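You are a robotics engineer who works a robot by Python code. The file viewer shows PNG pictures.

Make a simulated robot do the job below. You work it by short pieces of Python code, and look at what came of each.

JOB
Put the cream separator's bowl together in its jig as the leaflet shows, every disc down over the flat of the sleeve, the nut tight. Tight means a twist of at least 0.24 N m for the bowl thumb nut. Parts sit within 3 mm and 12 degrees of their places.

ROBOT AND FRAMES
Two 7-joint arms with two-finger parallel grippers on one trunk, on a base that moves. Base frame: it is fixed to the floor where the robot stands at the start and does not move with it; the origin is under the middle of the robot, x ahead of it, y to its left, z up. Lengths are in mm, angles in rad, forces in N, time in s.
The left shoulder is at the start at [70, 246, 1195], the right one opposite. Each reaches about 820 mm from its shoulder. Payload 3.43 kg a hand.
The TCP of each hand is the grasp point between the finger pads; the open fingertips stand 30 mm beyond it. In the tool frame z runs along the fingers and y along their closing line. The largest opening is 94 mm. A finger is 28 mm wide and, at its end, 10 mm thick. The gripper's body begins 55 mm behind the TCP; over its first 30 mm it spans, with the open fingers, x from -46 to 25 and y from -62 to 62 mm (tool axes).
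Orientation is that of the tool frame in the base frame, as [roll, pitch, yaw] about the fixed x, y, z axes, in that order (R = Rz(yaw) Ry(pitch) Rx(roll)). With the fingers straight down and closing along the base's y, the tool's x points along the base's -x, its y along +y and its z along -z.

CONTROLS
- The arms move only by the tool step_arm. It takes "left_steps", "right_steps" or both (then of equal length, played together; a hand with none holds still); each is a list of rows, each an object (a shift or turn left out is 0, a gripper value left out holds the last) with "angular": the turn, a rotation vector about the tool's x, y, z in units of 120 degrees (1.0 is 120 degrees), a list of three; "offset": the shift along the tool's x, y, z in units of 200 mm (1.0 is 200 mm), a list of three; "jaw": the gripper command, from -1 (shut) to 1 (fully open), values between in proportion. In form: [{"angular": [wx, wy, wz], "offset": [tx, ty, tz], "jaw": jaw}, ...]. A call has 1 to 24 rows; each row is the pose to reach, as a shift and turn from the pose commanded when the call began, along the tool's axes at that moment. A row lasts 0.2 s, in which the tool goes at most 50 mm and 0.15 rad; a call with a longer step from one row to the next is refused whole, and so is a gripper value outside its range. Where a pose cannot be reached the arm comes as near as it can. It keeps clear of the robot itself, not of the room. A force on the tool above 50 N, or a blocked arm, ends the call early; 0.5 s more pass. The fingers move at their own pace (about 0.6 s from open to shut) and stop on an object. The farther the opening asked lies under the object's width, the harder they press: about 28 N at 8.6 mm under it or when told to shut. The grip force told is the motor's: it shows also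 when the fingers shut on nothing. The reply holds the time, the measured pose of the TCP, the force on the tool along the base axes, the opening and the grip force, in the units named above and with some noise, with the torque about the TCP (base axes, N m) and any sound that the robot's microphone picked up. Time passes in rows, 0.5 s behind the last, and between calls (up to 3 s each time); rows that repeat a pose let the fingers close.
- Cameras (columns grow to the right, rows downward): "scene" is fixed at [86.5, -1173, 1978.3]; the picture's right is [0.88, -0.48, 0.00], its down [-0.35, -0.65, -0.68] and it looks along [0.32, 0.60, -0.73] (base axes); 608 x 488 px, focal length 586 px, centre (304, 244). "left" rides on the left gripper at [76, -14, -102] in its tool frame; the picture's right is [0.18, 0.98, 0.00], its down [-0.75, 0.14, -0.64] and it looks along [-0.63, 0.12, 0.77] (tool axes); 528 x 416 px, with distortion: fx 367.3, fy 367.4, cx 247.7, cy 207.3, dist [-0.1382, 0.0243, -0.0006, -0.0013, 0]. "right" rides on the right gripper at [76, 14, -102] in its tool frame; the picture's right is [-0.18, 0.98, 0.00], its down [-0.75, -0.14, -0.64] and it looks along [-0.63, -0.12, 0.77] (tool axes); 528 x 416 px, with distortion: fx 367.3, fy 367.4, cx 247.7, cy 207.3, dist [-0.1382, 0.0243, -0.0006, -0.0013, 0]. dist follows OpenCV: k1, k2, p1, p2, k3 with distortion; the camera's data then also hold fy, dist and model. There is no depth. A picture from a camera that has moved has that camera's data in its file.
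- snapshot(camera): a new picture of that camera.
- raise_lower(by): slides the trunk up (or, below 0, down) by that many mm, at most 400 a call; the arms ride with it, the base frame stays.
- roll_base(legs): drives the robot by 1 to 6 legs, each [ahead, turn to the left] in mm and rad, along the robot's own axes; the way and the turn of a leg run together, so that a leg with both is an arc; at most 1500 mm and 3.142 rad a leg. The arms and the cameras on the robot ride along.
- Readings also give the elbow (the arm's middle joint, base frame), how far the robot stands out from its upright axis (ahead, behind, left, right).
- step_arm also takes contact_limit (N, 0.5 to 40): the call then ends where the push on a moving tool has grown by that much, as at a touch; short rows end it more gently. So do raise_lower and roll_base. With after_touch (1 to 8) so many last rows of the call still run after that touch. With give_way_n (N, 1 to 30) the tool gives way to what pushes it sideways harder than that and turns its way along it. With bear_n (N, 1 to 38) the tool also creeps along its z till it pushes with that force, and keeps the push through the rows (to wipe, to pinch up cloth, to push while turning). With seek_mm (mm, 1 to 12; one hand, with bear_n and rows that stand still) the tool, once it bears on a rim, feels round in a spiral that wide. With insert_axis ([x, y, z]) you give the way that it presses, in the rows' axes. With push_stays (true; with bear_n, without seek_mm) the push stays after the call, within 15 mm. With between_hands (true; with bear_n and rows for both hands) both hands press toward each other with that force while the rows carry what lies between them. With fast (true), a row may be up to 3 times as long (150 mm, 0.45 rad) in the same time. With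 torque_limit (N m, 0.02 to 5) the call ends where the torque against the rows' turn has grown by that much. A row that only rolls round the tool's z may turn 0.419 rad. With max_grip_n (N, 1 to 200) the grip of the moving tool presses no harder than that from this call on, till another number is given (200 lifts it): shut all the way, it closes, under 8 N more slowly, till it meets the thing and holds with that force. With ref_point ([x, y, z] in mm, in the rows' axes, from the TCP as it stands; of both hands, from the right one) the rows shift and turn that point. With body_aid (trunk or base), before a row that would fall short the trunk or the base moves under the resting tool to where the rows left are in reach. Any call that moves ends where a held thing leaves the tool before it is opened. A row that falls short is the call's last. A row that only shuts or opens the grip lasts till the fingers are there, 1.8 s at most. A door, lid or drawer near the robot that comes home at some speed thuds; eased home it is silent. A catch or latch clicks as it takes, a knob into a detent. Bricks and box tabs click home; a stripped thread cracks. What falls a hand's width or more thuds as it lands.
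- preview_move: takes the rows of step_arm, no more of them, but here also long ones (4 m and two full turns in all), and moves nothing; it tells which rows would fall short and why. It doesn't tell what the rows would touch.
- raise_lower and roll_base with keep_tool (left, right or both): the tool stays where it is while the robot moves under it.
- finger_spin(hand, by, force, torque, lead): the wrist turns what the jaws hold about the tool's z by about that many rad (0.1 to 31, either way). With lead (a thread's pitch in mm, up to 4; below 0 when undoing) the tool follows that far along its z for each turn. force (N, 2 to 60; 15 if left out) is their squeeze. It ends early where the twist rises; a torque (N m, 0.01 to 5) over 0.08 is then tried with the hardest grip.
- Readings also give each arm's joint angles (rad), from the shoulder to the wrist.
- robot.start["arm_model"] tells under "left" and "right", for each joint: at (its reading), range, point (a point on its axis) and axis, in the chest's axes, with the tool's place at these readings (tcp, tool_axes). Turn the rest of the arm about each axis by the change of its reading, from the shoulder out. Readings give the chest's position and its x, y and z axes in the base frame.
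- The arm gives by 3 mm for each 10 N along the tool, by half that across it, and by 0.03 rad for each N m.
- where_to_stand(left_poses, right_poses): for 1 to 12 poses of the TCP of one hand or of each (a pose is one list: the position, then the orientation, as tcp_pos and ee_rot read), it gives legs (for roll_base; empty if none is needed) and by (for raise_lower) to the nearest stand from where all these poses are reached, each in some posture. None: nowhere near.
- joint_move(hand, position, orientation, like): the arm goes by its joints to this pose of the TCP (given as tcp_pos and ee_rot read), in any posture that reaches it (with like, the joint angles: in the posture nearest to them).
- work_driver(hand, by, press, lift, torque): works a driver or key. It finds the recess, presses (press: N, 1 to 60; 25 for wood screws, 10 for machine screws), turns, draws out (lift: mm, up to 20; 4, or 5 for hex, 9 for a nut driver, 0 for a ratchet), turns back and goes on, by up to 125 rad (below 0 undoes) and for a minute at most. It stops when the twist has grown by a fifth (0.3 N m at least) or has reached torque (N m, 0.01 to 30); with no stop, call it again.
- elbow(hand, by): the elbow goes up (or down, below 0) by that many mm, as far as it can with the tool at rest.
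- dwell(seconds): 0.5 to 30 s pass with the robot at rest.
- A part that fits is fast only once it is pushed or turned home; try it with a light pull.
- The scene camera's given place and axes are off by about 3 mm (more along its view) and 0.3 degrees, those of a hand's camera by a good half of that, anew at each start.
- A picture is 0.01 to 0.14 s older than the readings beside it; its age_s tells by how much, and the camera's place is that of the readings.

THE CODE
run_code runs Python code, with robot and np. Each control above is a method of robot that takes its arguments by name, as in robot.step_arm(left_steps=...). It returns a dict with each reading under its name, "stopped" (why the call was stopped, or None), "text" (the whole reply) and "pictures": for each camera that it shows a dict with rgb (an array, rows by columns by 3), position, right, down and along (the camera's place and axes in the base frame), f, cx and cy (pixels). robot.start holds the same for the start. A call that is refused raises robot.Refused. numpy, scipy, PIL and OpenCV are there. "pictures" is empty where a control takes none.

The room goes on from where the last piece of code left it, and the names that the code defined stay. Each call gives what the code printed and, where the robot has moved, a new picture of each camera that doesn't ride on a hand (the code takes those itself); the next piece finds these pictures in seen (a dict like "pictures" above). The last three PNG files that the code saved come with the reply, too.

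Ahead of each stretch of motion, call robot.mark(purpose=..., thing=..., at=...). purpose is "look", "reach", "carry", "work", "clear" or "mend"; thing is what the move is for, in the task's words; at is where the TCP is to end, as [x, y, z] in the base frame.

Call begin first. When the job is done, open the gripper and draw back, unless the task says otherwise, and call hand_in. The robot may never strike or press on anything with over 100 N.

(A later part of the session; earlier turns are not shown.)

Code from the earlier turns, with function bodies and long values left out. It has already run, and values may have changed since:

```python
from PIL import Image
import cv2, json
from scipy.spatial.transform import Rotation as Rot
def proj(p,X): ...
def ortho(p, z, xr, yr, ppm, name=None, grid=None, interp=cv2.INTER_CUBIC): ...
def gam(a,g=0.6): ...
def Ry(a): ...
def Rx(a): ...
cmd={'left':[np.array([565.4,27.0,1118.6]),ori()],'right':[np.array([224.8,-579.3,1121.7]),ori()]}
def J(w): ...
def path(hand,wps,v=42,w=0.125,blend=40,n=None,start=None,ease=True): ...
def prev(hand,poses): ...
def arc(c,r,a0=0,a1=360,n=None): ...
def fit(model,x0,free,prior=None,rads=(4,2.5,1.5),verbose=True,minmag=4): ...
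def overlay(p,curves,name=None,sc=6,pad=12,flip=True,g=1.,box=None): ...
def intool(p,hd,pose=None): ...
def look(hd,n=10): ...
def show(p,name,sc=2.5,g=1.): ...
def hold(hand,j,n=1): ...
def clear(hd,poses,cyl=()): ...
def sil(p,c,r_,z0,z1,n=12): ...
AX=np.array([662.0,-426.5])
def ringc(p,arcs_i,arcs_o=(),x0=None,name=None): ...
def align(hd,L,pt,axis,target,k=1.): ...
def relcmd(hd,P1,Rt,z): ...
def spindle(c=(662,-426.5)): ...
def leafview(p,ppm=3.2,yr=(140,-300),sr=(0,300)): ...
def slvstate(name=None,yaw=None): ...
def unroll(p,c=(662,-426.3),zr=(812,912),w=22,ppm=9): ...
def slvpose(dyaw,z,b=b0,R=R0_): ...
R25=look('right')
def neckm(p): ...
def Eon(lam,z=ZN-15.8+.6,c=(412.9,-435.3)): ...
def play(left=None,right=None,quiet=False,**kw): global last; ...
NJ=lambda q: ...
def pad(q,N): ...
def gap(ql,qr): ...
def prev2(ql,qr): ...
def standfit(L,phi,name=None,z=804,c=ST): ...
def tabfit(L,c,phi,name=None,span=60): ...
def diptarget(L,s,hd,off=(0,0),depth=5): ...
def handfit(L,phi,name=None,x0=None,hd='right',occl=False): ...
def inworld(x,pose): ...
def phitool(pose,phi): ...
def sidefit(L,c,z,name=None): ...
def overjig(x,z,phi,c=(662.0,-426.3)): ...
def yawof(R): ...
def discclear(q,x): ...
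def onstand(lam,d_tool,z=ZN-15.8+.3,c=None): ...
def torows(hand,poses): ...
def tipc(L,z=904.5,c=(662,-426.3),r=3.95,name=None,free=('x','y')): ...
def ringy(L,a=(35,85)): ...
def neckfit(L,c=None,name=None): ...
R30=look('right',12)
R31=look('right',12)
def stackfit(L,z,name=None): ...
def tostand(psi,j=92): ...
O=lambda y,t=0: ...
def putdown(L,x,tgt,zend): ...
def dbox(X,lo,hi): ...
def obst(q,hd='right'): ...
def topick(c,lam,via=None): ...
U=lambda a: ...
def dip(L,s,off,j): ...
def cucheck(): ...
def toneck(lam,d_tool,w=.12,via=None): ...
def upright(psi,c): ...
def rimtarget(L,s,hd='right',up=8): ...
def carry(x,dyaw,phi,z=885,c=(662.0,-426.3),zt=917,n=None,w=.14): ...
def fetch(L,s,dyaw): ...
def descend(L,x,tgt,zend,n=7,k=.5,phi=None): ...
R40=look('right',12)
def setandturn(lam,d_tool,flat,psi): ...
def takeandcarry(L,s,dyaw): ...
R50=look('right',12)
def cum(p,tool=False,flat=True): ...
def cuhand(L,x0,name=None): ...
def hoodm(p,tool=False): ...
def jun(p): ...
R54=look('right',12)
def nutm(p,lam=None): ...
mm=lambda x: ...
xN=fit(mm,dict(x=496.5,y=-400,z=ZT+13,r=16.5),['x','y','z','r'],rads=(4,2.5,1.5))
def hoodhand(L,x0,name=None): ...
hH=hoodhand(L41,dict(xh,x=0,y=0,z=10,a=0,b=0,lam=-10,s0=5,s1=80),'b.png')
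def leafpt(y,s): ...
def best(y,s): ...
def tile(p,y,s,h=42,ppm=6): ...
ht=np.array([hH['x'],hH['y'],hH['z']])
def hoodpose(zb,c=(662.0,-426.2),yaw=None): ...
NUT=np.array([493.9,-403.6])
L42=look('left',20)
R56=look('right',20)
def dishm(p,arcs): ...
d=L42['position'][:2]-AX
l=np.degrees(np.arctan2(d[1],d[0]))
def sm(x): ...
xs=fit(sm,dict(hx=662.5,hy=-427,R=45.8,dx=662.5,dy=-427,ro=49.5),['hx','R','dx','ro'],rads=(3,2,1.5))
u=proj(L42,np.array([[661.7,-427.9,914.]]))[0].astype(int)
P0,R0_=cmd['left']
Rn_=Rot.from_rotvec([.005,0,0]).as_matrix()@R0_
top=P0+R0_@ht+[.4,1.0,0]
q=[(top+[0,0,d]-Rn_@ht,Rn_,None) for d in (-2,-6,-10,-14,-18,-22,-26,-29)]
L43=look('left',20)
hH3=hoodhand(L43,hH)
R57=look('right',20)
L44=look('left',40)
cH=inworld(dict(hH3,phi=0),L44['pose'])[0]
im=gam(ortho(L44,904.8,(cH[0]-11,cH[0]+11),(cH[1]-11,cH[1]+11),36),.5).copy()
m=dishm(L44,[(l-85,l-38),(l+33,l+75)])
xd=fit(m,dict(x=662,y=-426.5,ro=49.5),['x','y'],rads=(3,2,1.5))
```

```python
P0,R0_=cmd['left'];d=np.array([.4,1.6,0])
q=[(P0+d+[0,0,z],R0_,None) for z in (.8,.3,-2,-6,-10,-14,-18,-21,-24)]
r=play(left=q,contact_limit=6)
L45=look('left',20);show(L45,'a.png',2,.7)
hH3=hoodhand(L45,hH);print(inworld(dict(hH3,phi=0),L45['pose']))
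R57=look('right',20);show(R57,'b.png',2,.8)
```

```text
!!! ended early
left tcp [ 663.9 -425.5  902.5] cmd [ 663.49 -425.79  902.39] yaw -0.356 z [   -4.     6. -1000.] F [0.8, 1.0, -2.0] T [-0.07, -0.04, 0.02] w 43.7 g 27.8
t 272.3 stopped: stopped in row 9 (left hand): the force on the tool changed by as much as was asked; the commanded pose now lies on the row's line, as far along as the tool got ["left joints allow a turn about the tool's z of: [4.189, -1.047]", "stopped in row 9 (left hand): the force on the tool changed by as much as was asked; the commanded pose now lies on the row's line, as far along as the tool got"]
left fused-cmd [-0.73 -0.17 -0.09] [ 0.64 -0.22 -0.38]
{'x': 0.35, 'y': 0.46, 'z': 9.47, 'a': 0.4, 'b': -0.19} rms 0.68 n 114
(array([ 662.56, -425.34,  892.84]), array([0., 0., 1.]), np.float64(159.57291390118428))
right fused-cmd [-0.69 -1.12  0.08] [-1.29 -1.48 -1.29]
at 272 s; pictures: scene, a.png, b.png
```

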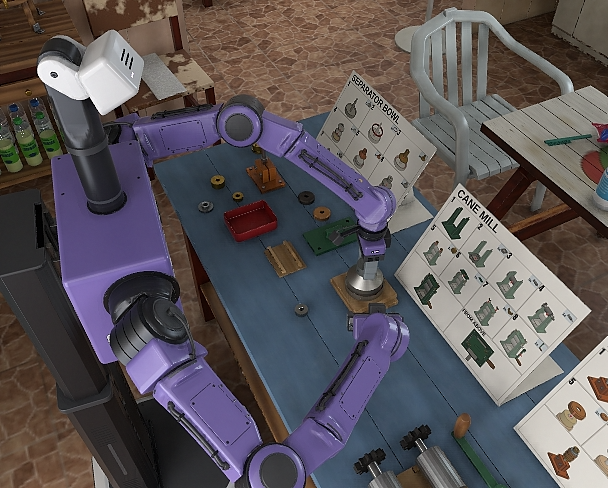

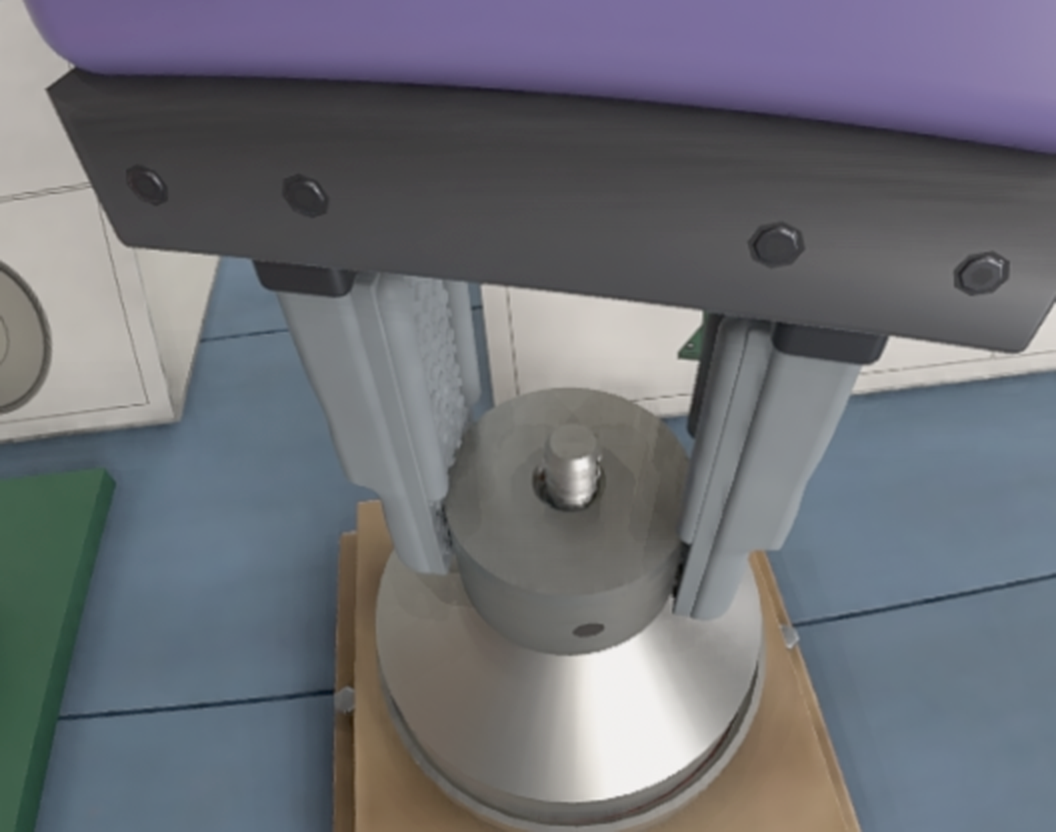

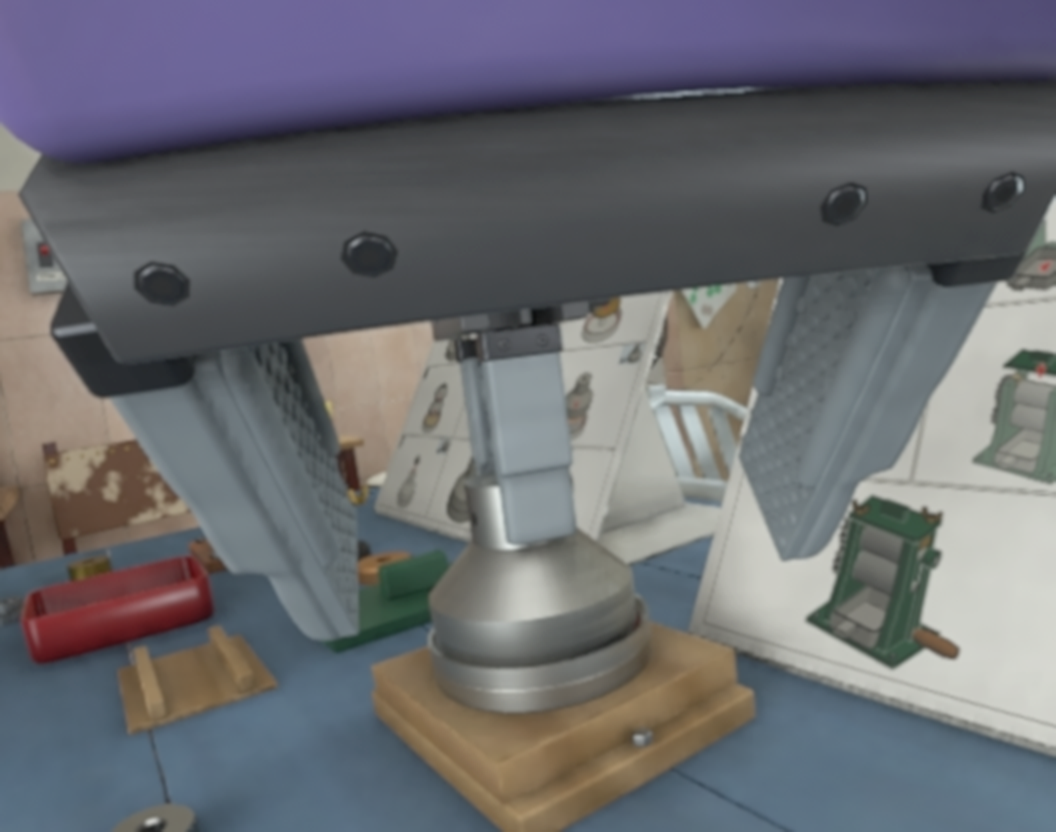

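```python
R57=look('right',40)
cur=[arc((662.3,-426.3,z),r_,150,330,40) for z,r_ in ((828.5,49.5),(843.2,45.8),(892.8,23.2))]
uv=np.vstack([proj(R57,c) for c in cur]);x0_,y0_=(uv.min(0)-14).astype(int);x1_,y1_=(uv.max(0)+18).astype(int)
im=cv2.resize(gam(R57['rgb'][y0_:y1_,x0_:x1_],.8),None,fx=8,fy=8,interpolation=cv2.INTER_CUBIC)[::-1,::-1].copy();Image.fromarray(im).save('a.png')
L45=look('left',40)
im=cv2.resize(gam(L45['rgb'][0:130,130:360],.7),None,fx=6,fy=6,interpolation=cv2.INTER_CUBIC)[::-1,::-1].copy();Image.fromarray(im).save('b.png')
t45=tipc(L45,c=(662.3,-426.3),z=904.8,name='c.png');xd=fit(dishm(L45,[(l-85,l-38),(l+33,l+75)]),dict(x=662,y=-426.5,ro=49.5),['x','y'],rads=(3,2,1.5))
```

```text
right fused-cmd [-0.69 -1.12  0.08] [-1.29 -1.48 -1.29]
left fused-cmd [-0.73 -0.17 -0.09] [ 0.64 -0.22 -0.38]
{'x': 662.31, 'y': -425.99} rms 0.38 n 38
{'x': 663.22, 'y': -427.53} rms 0.86 n 38
at 272 s; pictures: a.png, b.png, c.png
```

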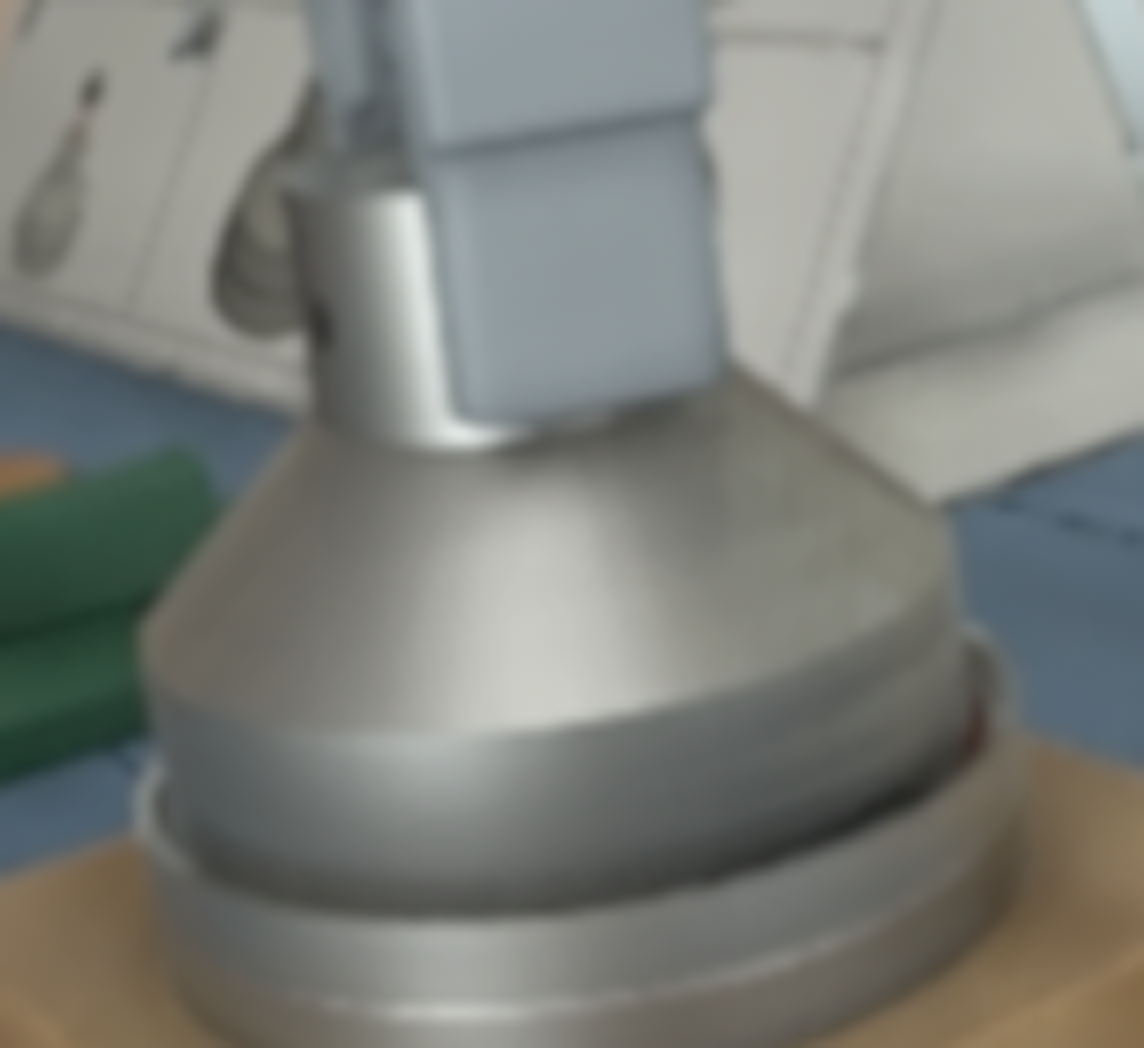

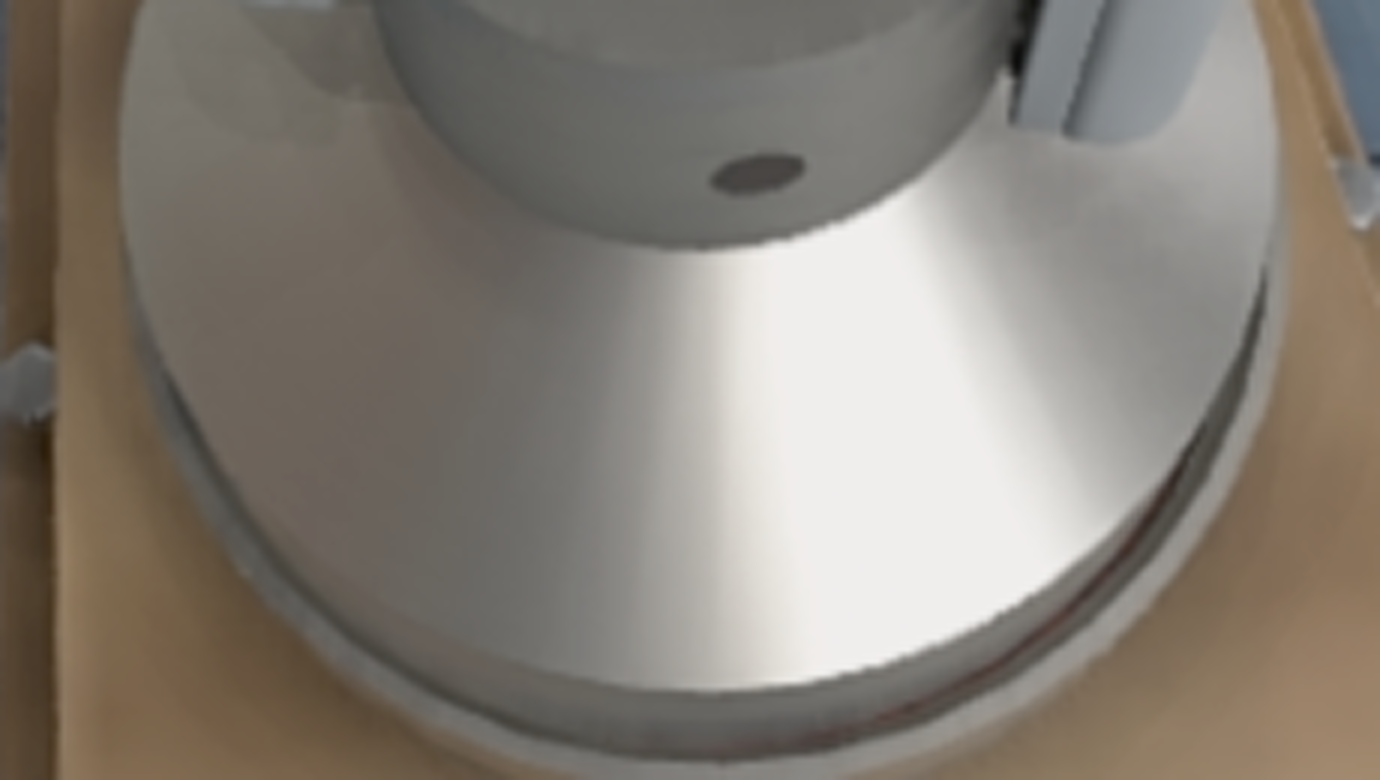

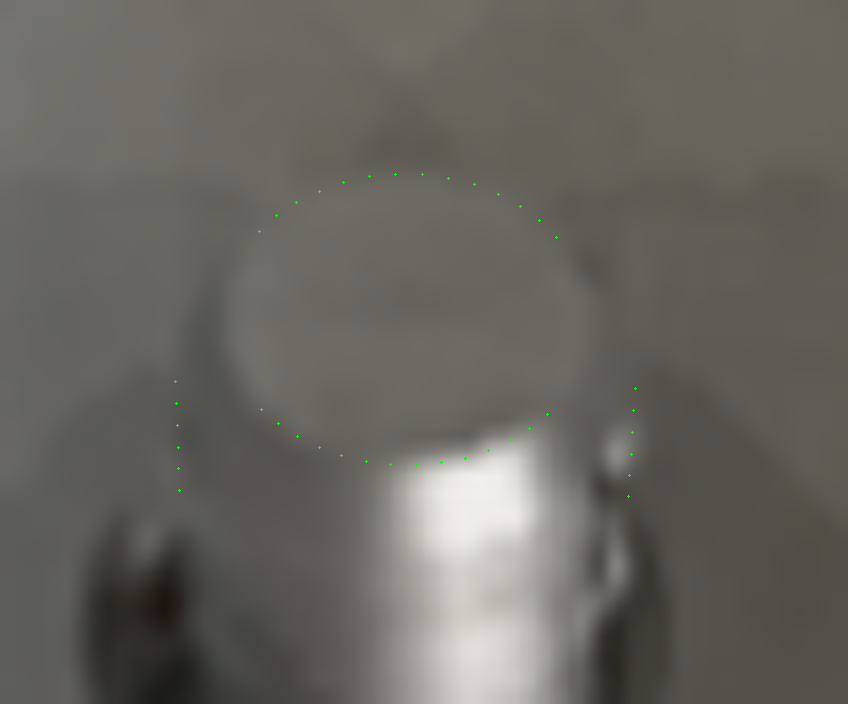

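```python
def threadview(p,c=(662.4,-426.2),ppm=30):
    d=p['position'][:2]-np.array(c);l=np.arctan2(d[1],d[0])
    zs=np.arange(907,886,-1/ppm);th=np.arange(-1.3,1.3,1/(5*ppm));TH,Z=np.meshgrid(th+l,zs)
    X=np.stack([c[0]+4.8*np.cos(TH),c[1]+4.8*np.sin(TH),Z],-1).reshape(-1,3)
    uv=proj(p,X).reshape(*Z.shape,2).astype(np.float32);im=cv2.remap(p['rgb'],uv[...,0],uv[...,1],cv2.INTER_CUBIC)
    g=im.mean(2)[int(5*ppm):int(16*ppm),130:260].astype(float);g-=cv2.GaussianBlur(g,(1,0),sigmaX=1,sigmaY=45)
    F=np.abs(np.fft.rfft(g*np.hanning(len(g))[:,None],4096,axis=0)).mean(1);f=np.fft.rfftfreq(4096,1/ppm);m=(f>.28)&(f<1.2);print('pitch',1/f[m][F[m].argmax()])
    return gam(im,.8)
Image.fromarray(np.hstack([threadview(p) for p in (R25,R30,R50,R54)])).save('a.png')
P0,R0_=cmd['left'];Pd=P0+[-.3,-.8,-1.3];RN=O(-20)
ql=[(Pd,R0_,None),(Pd,R0_,J(56)),(Pd+[0,0,2],R0_,J(66))]+path('left',[(Pd+[0,0,58],R0_,J(66)),(np.r_[NUT+[45,-5],925],RN,J(56)),(np.r_[NUT,846],RN,J(54))],v=38,blend=25,start=(Pd+[0,0,2],R0_,J(66)))
print(len(ql),gap(ql,hold('right',None)));clear('left',ql[5:],[(AX,23.2,114),(AX,6,126),(AX,50,70)]);prev('left',ql+[(np.r_[NUT,813],RN,J(54))])
```

```text
pitch 3.500854700854701
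pitch 3.500854700854701
pitch 3.1751937984496124
pitch 3.500854700854701
12 [104. 104. 105. 113. 125. 115. 102.  91.  76.  68.  73.  76.]
min clear: leaflet1, leaflet2, table, body-table, cyl [221.9 166.4  36.6 121.6  27.   30.1  60.5]
every row is in reach
at 272 s; pictures: scene, a.png
```

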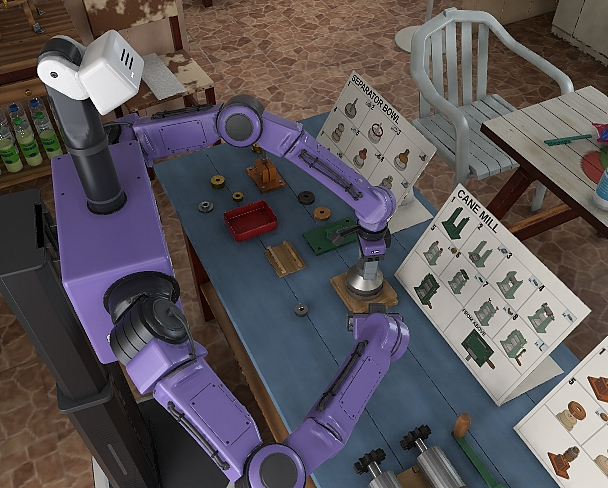

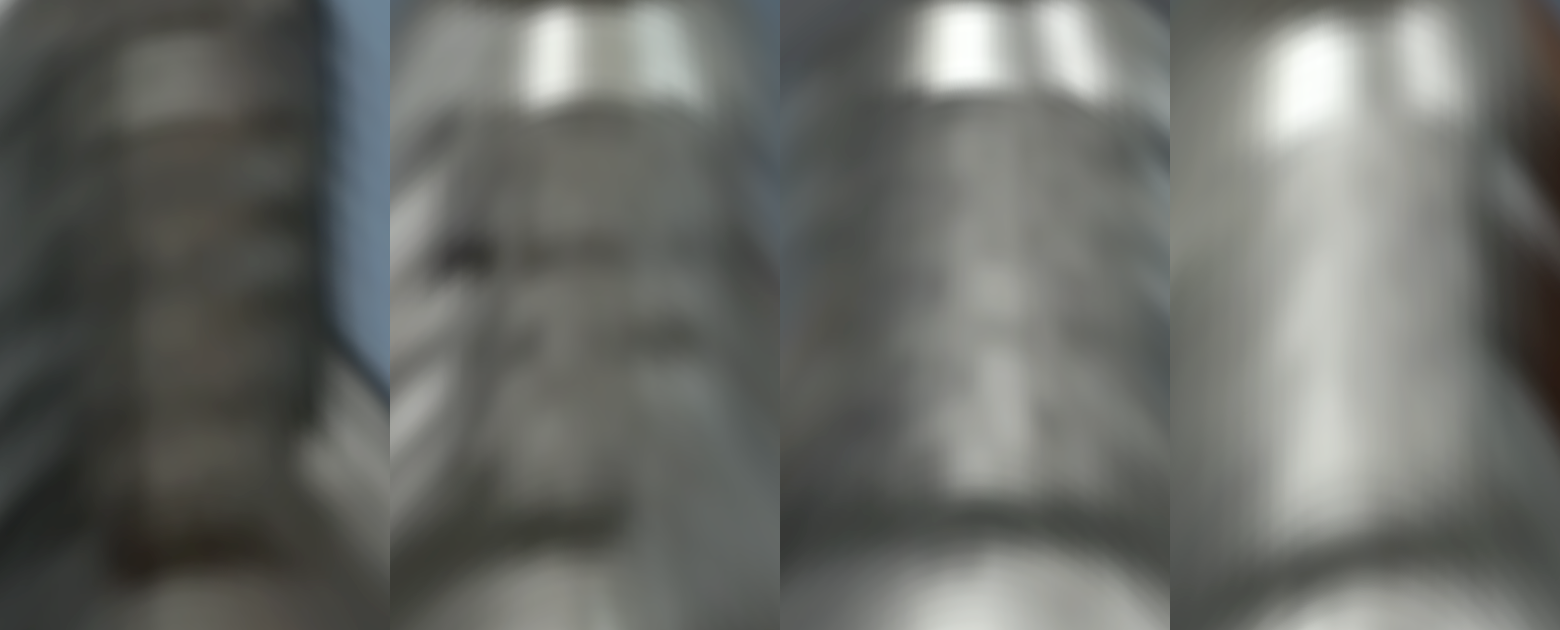

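```python
robot.mark(purpose='clear',thing='hood',at=[663,-426,945])
r=play(left=ql[:3])
robot.mark(purpose='reach',thing='bowl thumb nut',at=[494,-404,813])
r=play(left=ql[3:]);print(r['left_joint angles'])
L46=look('left',20);show(L46,'a.png',2,.7)
xN2=fit(nutm(L46),dict(xN),['x','y','r'],rads=(5,3,1.5));overlay(L46,[c[1] for c in nutm(L46)(xN2)],'b.png',9,18,g=.8)
R58=look('right',40)
im=cv2.resize(gam(R58['rgb'][y0_:y1_+12,x0_:x1_],.8),None,fx=7,fy=7,interpolation=cv2.INTER_CUBIC)[::-1,::-1].copy();Image.fromarray(im).save('c.png')
```

```text
left tcp [ 662.5 -427.   902.8] cmd [ 663.19 -426.59  903.09] yaw -0.356 z [   -3.     8. -1000.] F [-0.8, -0.5, 0.8] T [0.0, 0.01, 0.06] w 65.7 g 0.0
t 273.7 stopped: None ["left joints allow a turn about the tool's z of: [4.189, -1.047]"]
left tcp [ 493.6 -403.1  845.2] cmd [ 493.9 -403.6  846. ] yaw -0.354 z [    4.     2. -1000.] F [0.7, 0.2, 0.1] T [0.01, 0.0, 0.0] w 54.0 g 0.0
t 276.2 stopped: None ["left joints allow a turn about the tool's z of: [4.712, -0.349]"]
[2.126, -0.26, 0.548, 1.742, -0.585, -0.599, 1.134]
left fused-cmd [-1.5   0.74 -1.09] [ 2.94 -4.12 -3.78]
{'x': 492.74, 'y': -403.18, 'r': 15.95} rms 0.43 n 53
right fused-cmd [-1.22 -1.07  0.23] [-1.61 -1.97 -1.23]
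at 276 s; pictures: scene, a.png, b.png, c.png
```

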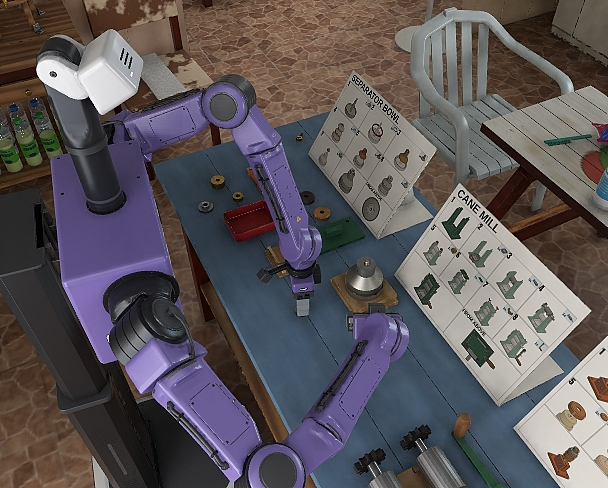

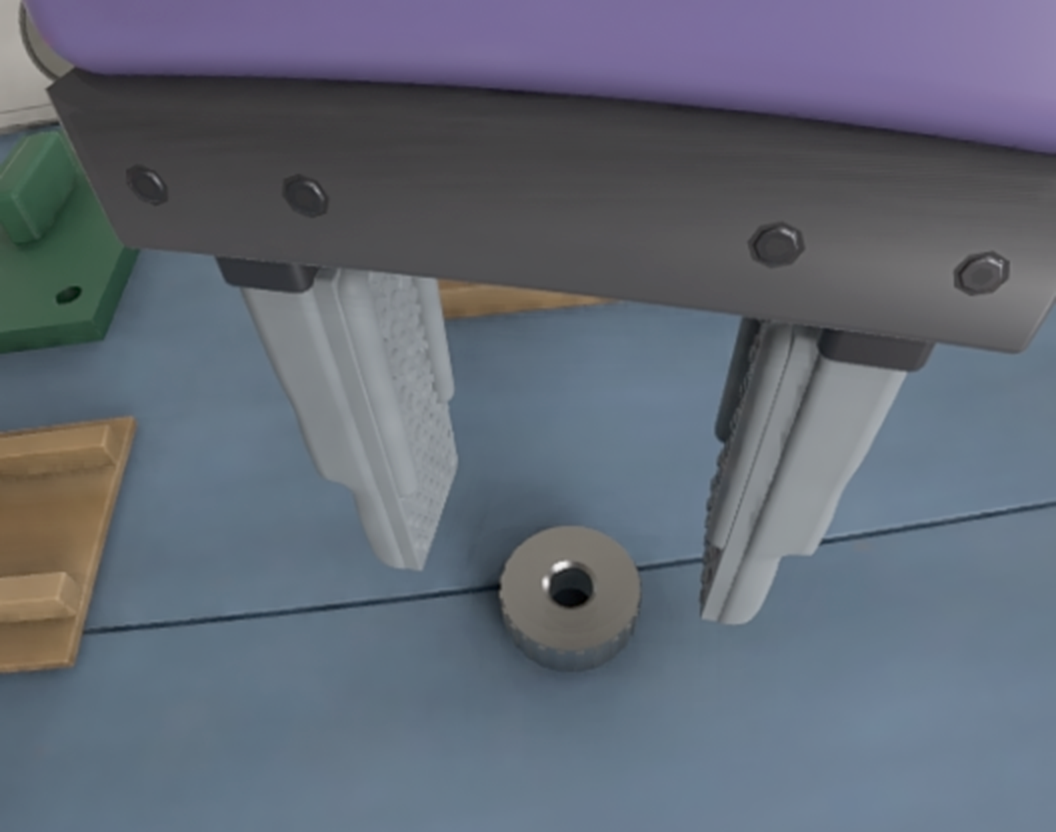

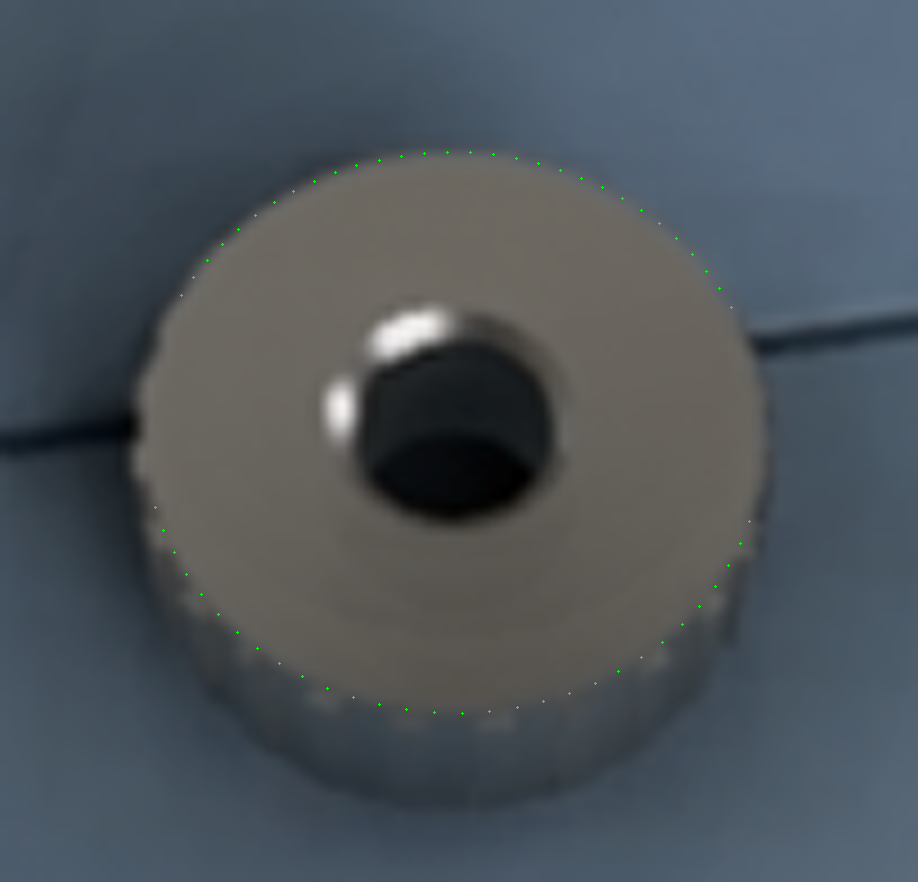

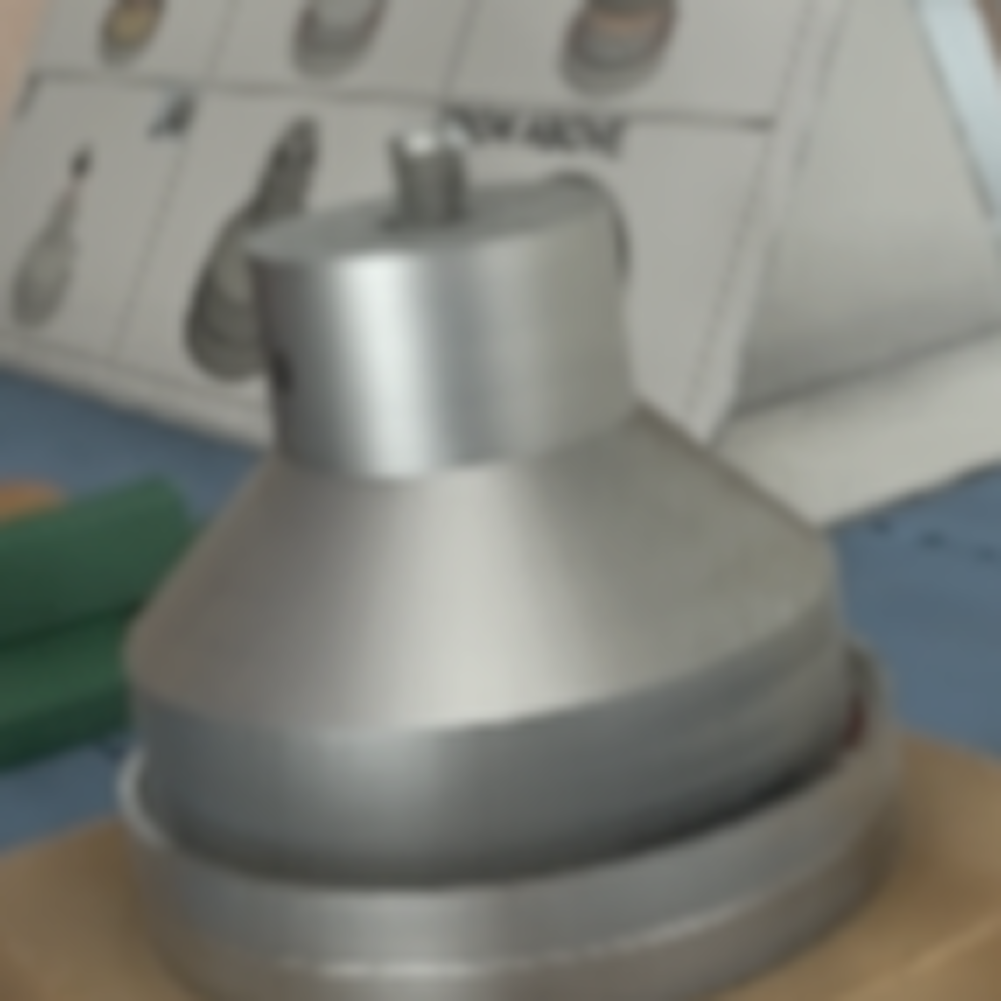

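```python
P0,R0_=cmd['left'];Pn=L46['pose'][0];Pg=P0+np.array([xN2['x'],xN2['y'],813.4])-Pn+(Pn-P0)*.4
q=path('left',[(Pg,R0_,J(44))],v=13)+[(Pg,R0_,J(38)),(Pg,R0_,J(18))]
r=play(left=q)
L47=look('left',20);show(L47,'a.png',2,.7)
def nutT(T):
    def m(x):
        R=Rx(np.radians(x['a']))@Ry(np.radians(x['b']));o=np.array([x['x'],x['y'],x['z']]);F=lambda X:X@R.T+o
        return [(T,F(arc((0,0,0),x['r'],125,225,30))),(T,F(arc((0,0,0),x['r'],-60,45,30)),dict(minmag=2)),(T,F(arc((0,0,1.1),x['rh'],120,230,14)),dict(rad=2))]
    return m
def nuthand(L,x0,name=None,free=('x','y','z')):
    T=intool(L,'left');x=fit(nutT(T),x0,list(free),rads=(4,2.5,1.5))
    if name: overlay(T,[c[1] for c in nutT(T)(x)],name,8,16,g=.7)
    return x
hN=nuthand(L47,dict(x=0,y=0,z=20.5,a=0,b=0,r=15.95,rh=5),'b.png',free=('x','y','z','rh'));print(inworld(dict(hN,phi=0),L47['pose']))
```

```text
left tcp [ 493.8 -402.8  813.3] cmd [ 493.65 -403.62  814.06] yaw -0.354 z [    3.     5. -1000.] F [-0.2, 0.7, 0.7] T [-0.02, 0.01, 0.0] w 30.4 g 28.3
t 278.5 stopped: None ["left joints allow a turn about the tool's z of: [4.712, -0.524]"]
left fused-cmd [-1.22  0.83 -0.86] [ 4.63 -2.15 -4.29]
{'x': 0.01, 'y': 0.09, 'z': 20.58, 'rh': 5.35} rms 0.24 n 74
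(array([ 492.49, -402.61,  792.62]), array([-0., -0.,  1.]), np.float64(159.7544072223926))
at 279 s; pictures: scene, a.png, b.png
```

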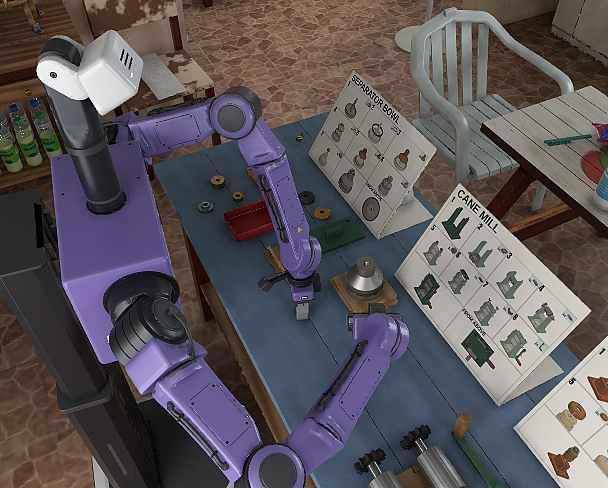

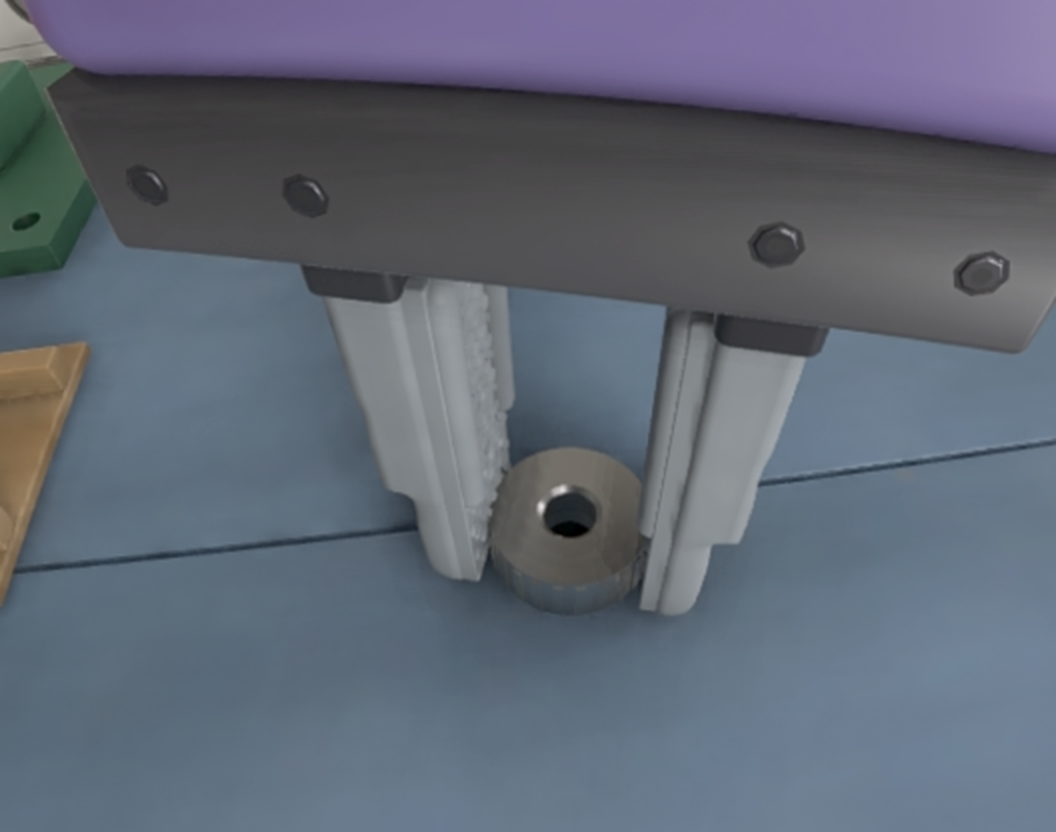

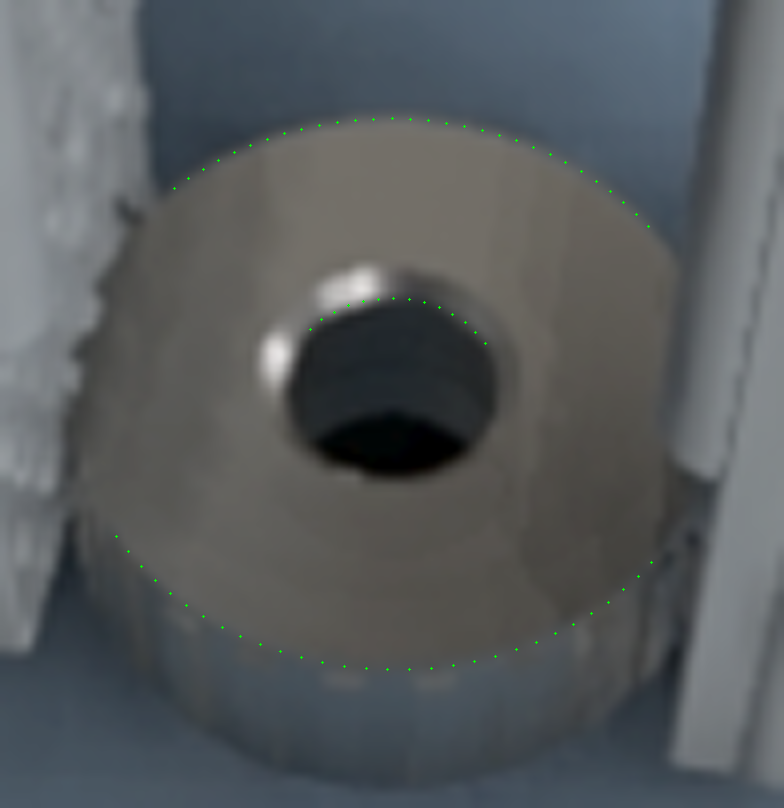

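```python
nb=np.array([hN['x'],hN['y'],hN['z']+13.0])
def nutpose(zb,c=(662.3,-426.0),yaw=5): R=O(yaw);return (np.array([c[0],c[1],zb])-R@nb,R,None)
P0,R0_=cmd['left']
q=NJ(path('left',[(P0+[0,0,50],R0_,None),nutpose(924,(590,-416),-6),nutpose(926),nutpose(908)],v=34,blend=25))
q+=[q[-1]]
o=np.array([p+R@nb for p,R,j in q]);print(np.round([np.linalg.norm(o[:,:2]-AX,axis=1),o[:,2]]));print(gap(q,hold('right',None)));clear('left',q,[(AX,23.2,114),(AX,50,70)]);prev('left',q)
robot.mark(purpose='carry',thing='bowl thumb nut',at=[662,-426,938])
r=play(left=q)
L48=look('left',30);show(L48,'a.png',2.5,.7)
hN2=nuthand(L48,hN);print(inworld(dict(hN2,phi=0),L48['pose']))
R59=look('right',40)
im=cv2.resize(gam(R59['rgb'][y0_+60:y1_+28,x0_+20:x1_-20],.8),None,fx=10,fy=10,interpolation=cv2.INTER_CUBIC)[::-1,::-1].copy();Image.fromarray(im).save('b.png')
```

```text
[[170. 167. 150. 127. 104.  81.  51.  20.   1.   1.   1.]
 [796. 824. 850. 872. 894. 915. 925. 925. 919. 908. 908.]]
[ 77.  75.  68.  74.  90. 103. 108. 120. 117. 114. 114.]
min clear: leaflet1, leaflet2, table, body-table, cyl [211.  137.6  20.4 105.4  18.2  62.2]
every row is in reach
left tcp [ 662.4 -428.3  940.7] cmd [ 662.32 -426.09  941.58] yaw 0.084 z [    4.     4. -1000.] F [0.2, 0.2, -0.9] T [0.02, -0.01, 0.0] w 30.4 g 27.5
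t 281.0 stopped: None ["left joints allow a turn about the tool's z of: [4.712, -1.745]"]
left fused-cmd [-1.31 -1.38 -0.65] [ 4.13 -2.22 -3.58]
{'x': -0.28, 'y': 0.13, 'z': 21.0} rms 0.27 n 67
(array([ 661.32, -427.23,  919.93]), array([-0., -0.,  1.]), np.float64(-175.2051759181824))
right fused-cmd [-0.86 -1.    0.27] [-1.58 -1.93 -1.26]
at 281 s; pictures: scene, a.png, b.png
```

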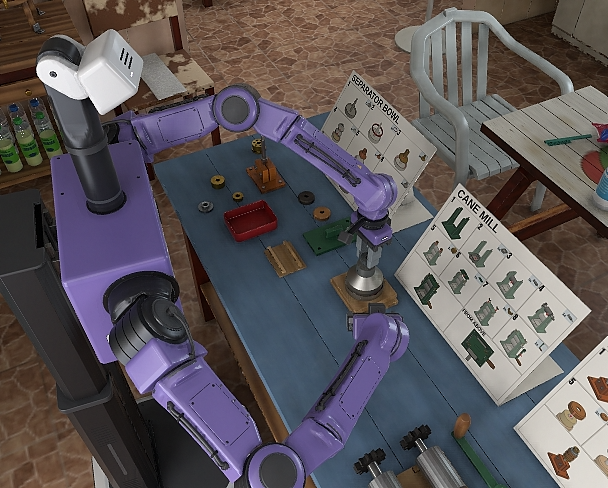

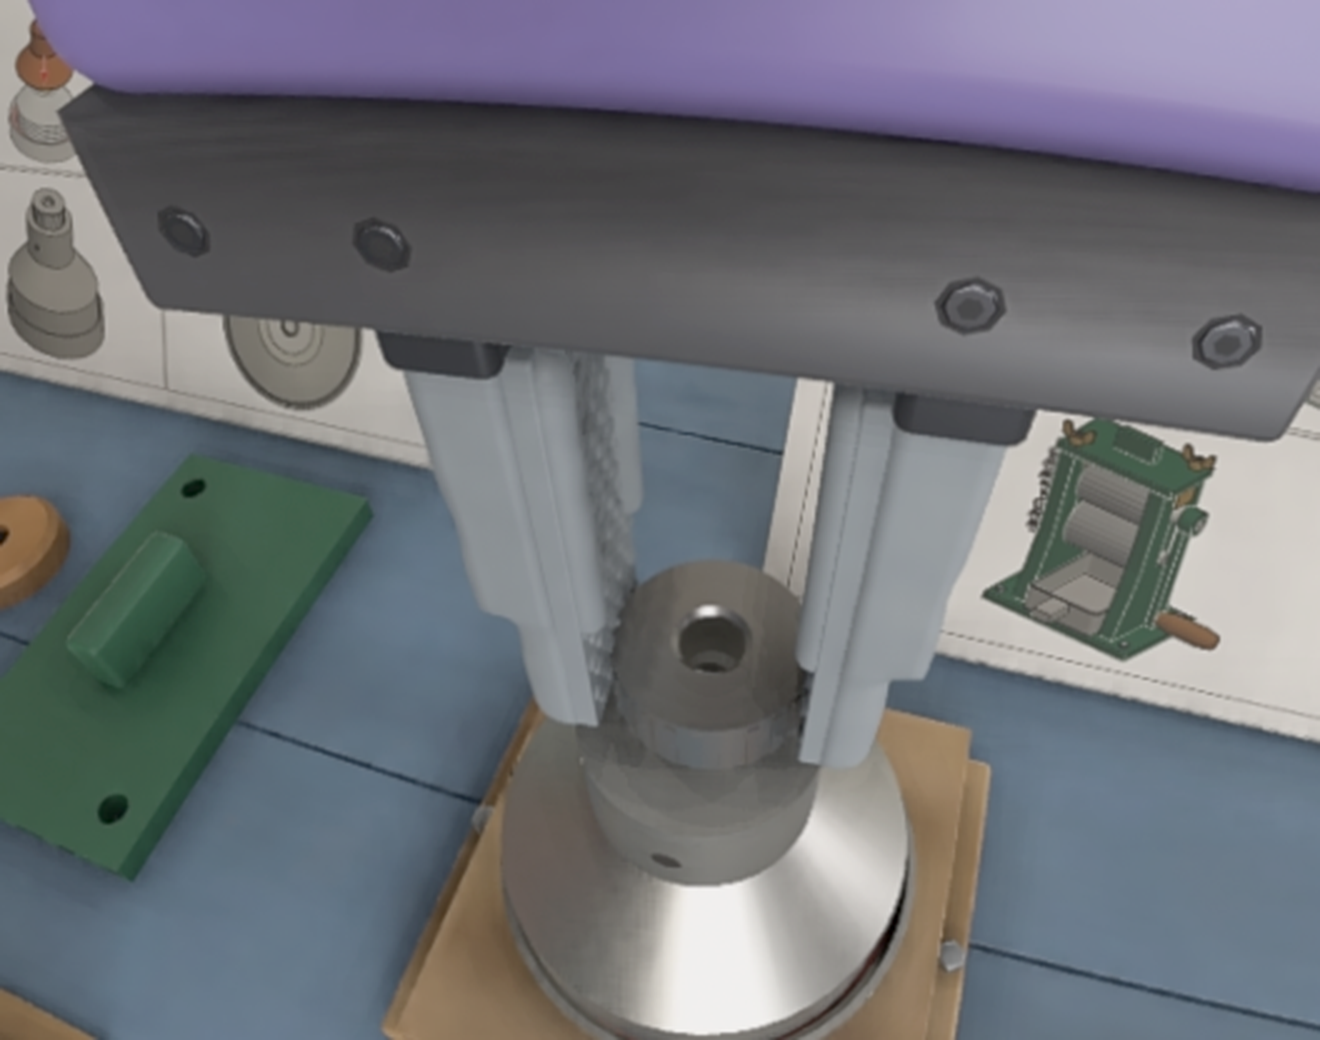

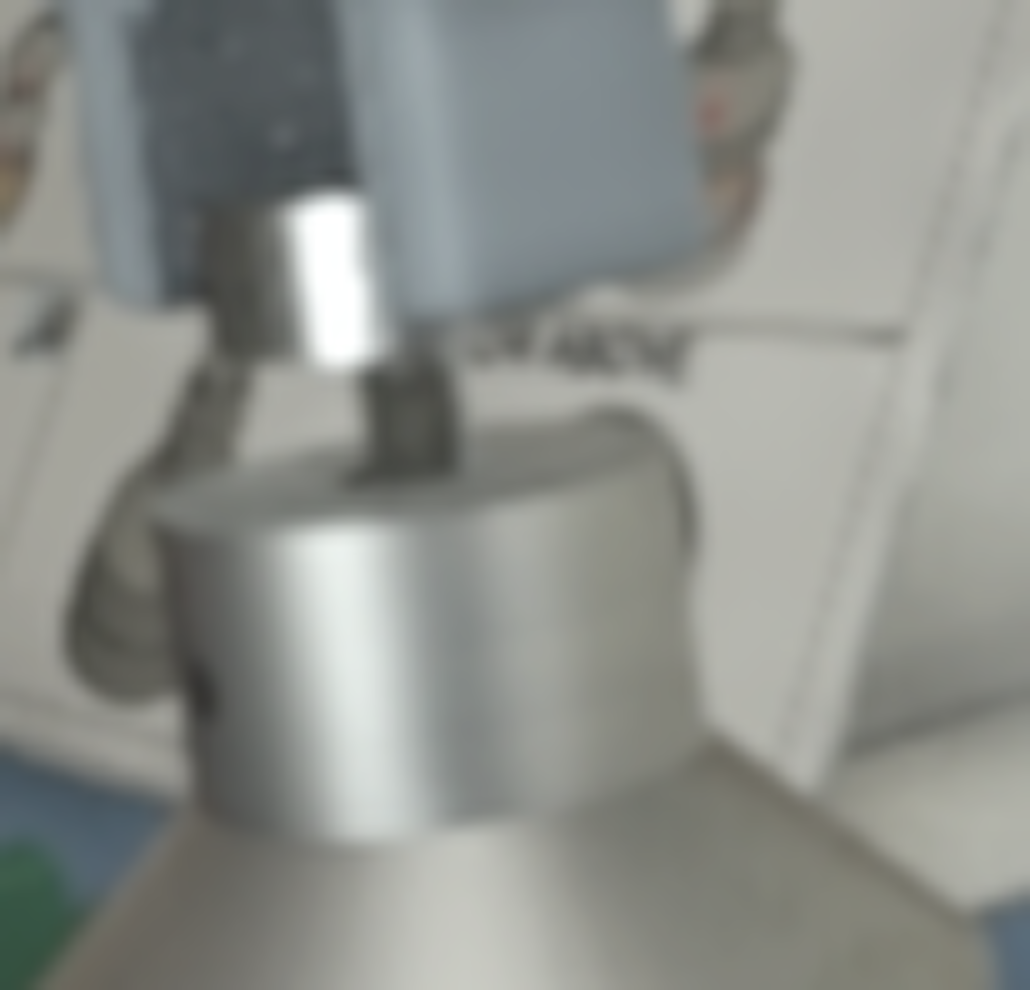

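```python
d=L48['position'][:2]-AX;l=np.degrees(np.arctan2(d[1],d[0]));print(l)
m1=dishm(L48,[(l-70,l-42),(l+35,l+85)]);xd=fit(m1,dict(x=662,y=-426.5,ro=49.5),['x','y'],rads=(3,2,1.5))
m2=lambda x:[(L48,arc((x['x'],x['y'],x['z']-26.17),23.2,l-45,l+45,24)),(L48,arc((x['x'],x['y'],x['z']-49.58),45.78,l-100,l+75,70),dict(minmag=2))]
xh2=fit(m2,dict(x=662.3,y=-425.6,z=892.3),['x','y','z'],rads=(3,2,1.5))
overlay(L48,[c[1] for c in m1(xd)+m2(xh2)],'a.png',6,10,g=.7)
print('nut bottom',L48['pose'][0]+L48['pose'][1]@nb)
im=unroll(R59,(662.3,-426.3),(886,926),26,22);Image.fromarray(im).save('b.png')
u=proj(L48,np.array([[661.3,-427.2,920.]]))[0].astype(int)
Image.fromarray(cv2.resize(gam(L48['rgb'][u[1]-22:u[1]+22,u[0]-25:u[0]+25],.45),None,fx=14,fy=14,interpolation=cv2.INTER_CUBIC)[::-1,::-1].copy()).save('c.png')
```

```text
-165.4743100768289
{'x': 663.81, 'y': -425.17} rms 0.83 n 29
{'x': 662.28, 'y': -425.41, 'z': 892.85} rms 0.51 n 80
nut bottom [ 661.06 -427.24  907.35]
view from -122.0
at 281 s; pictures: a.png, b.png, c.png
```

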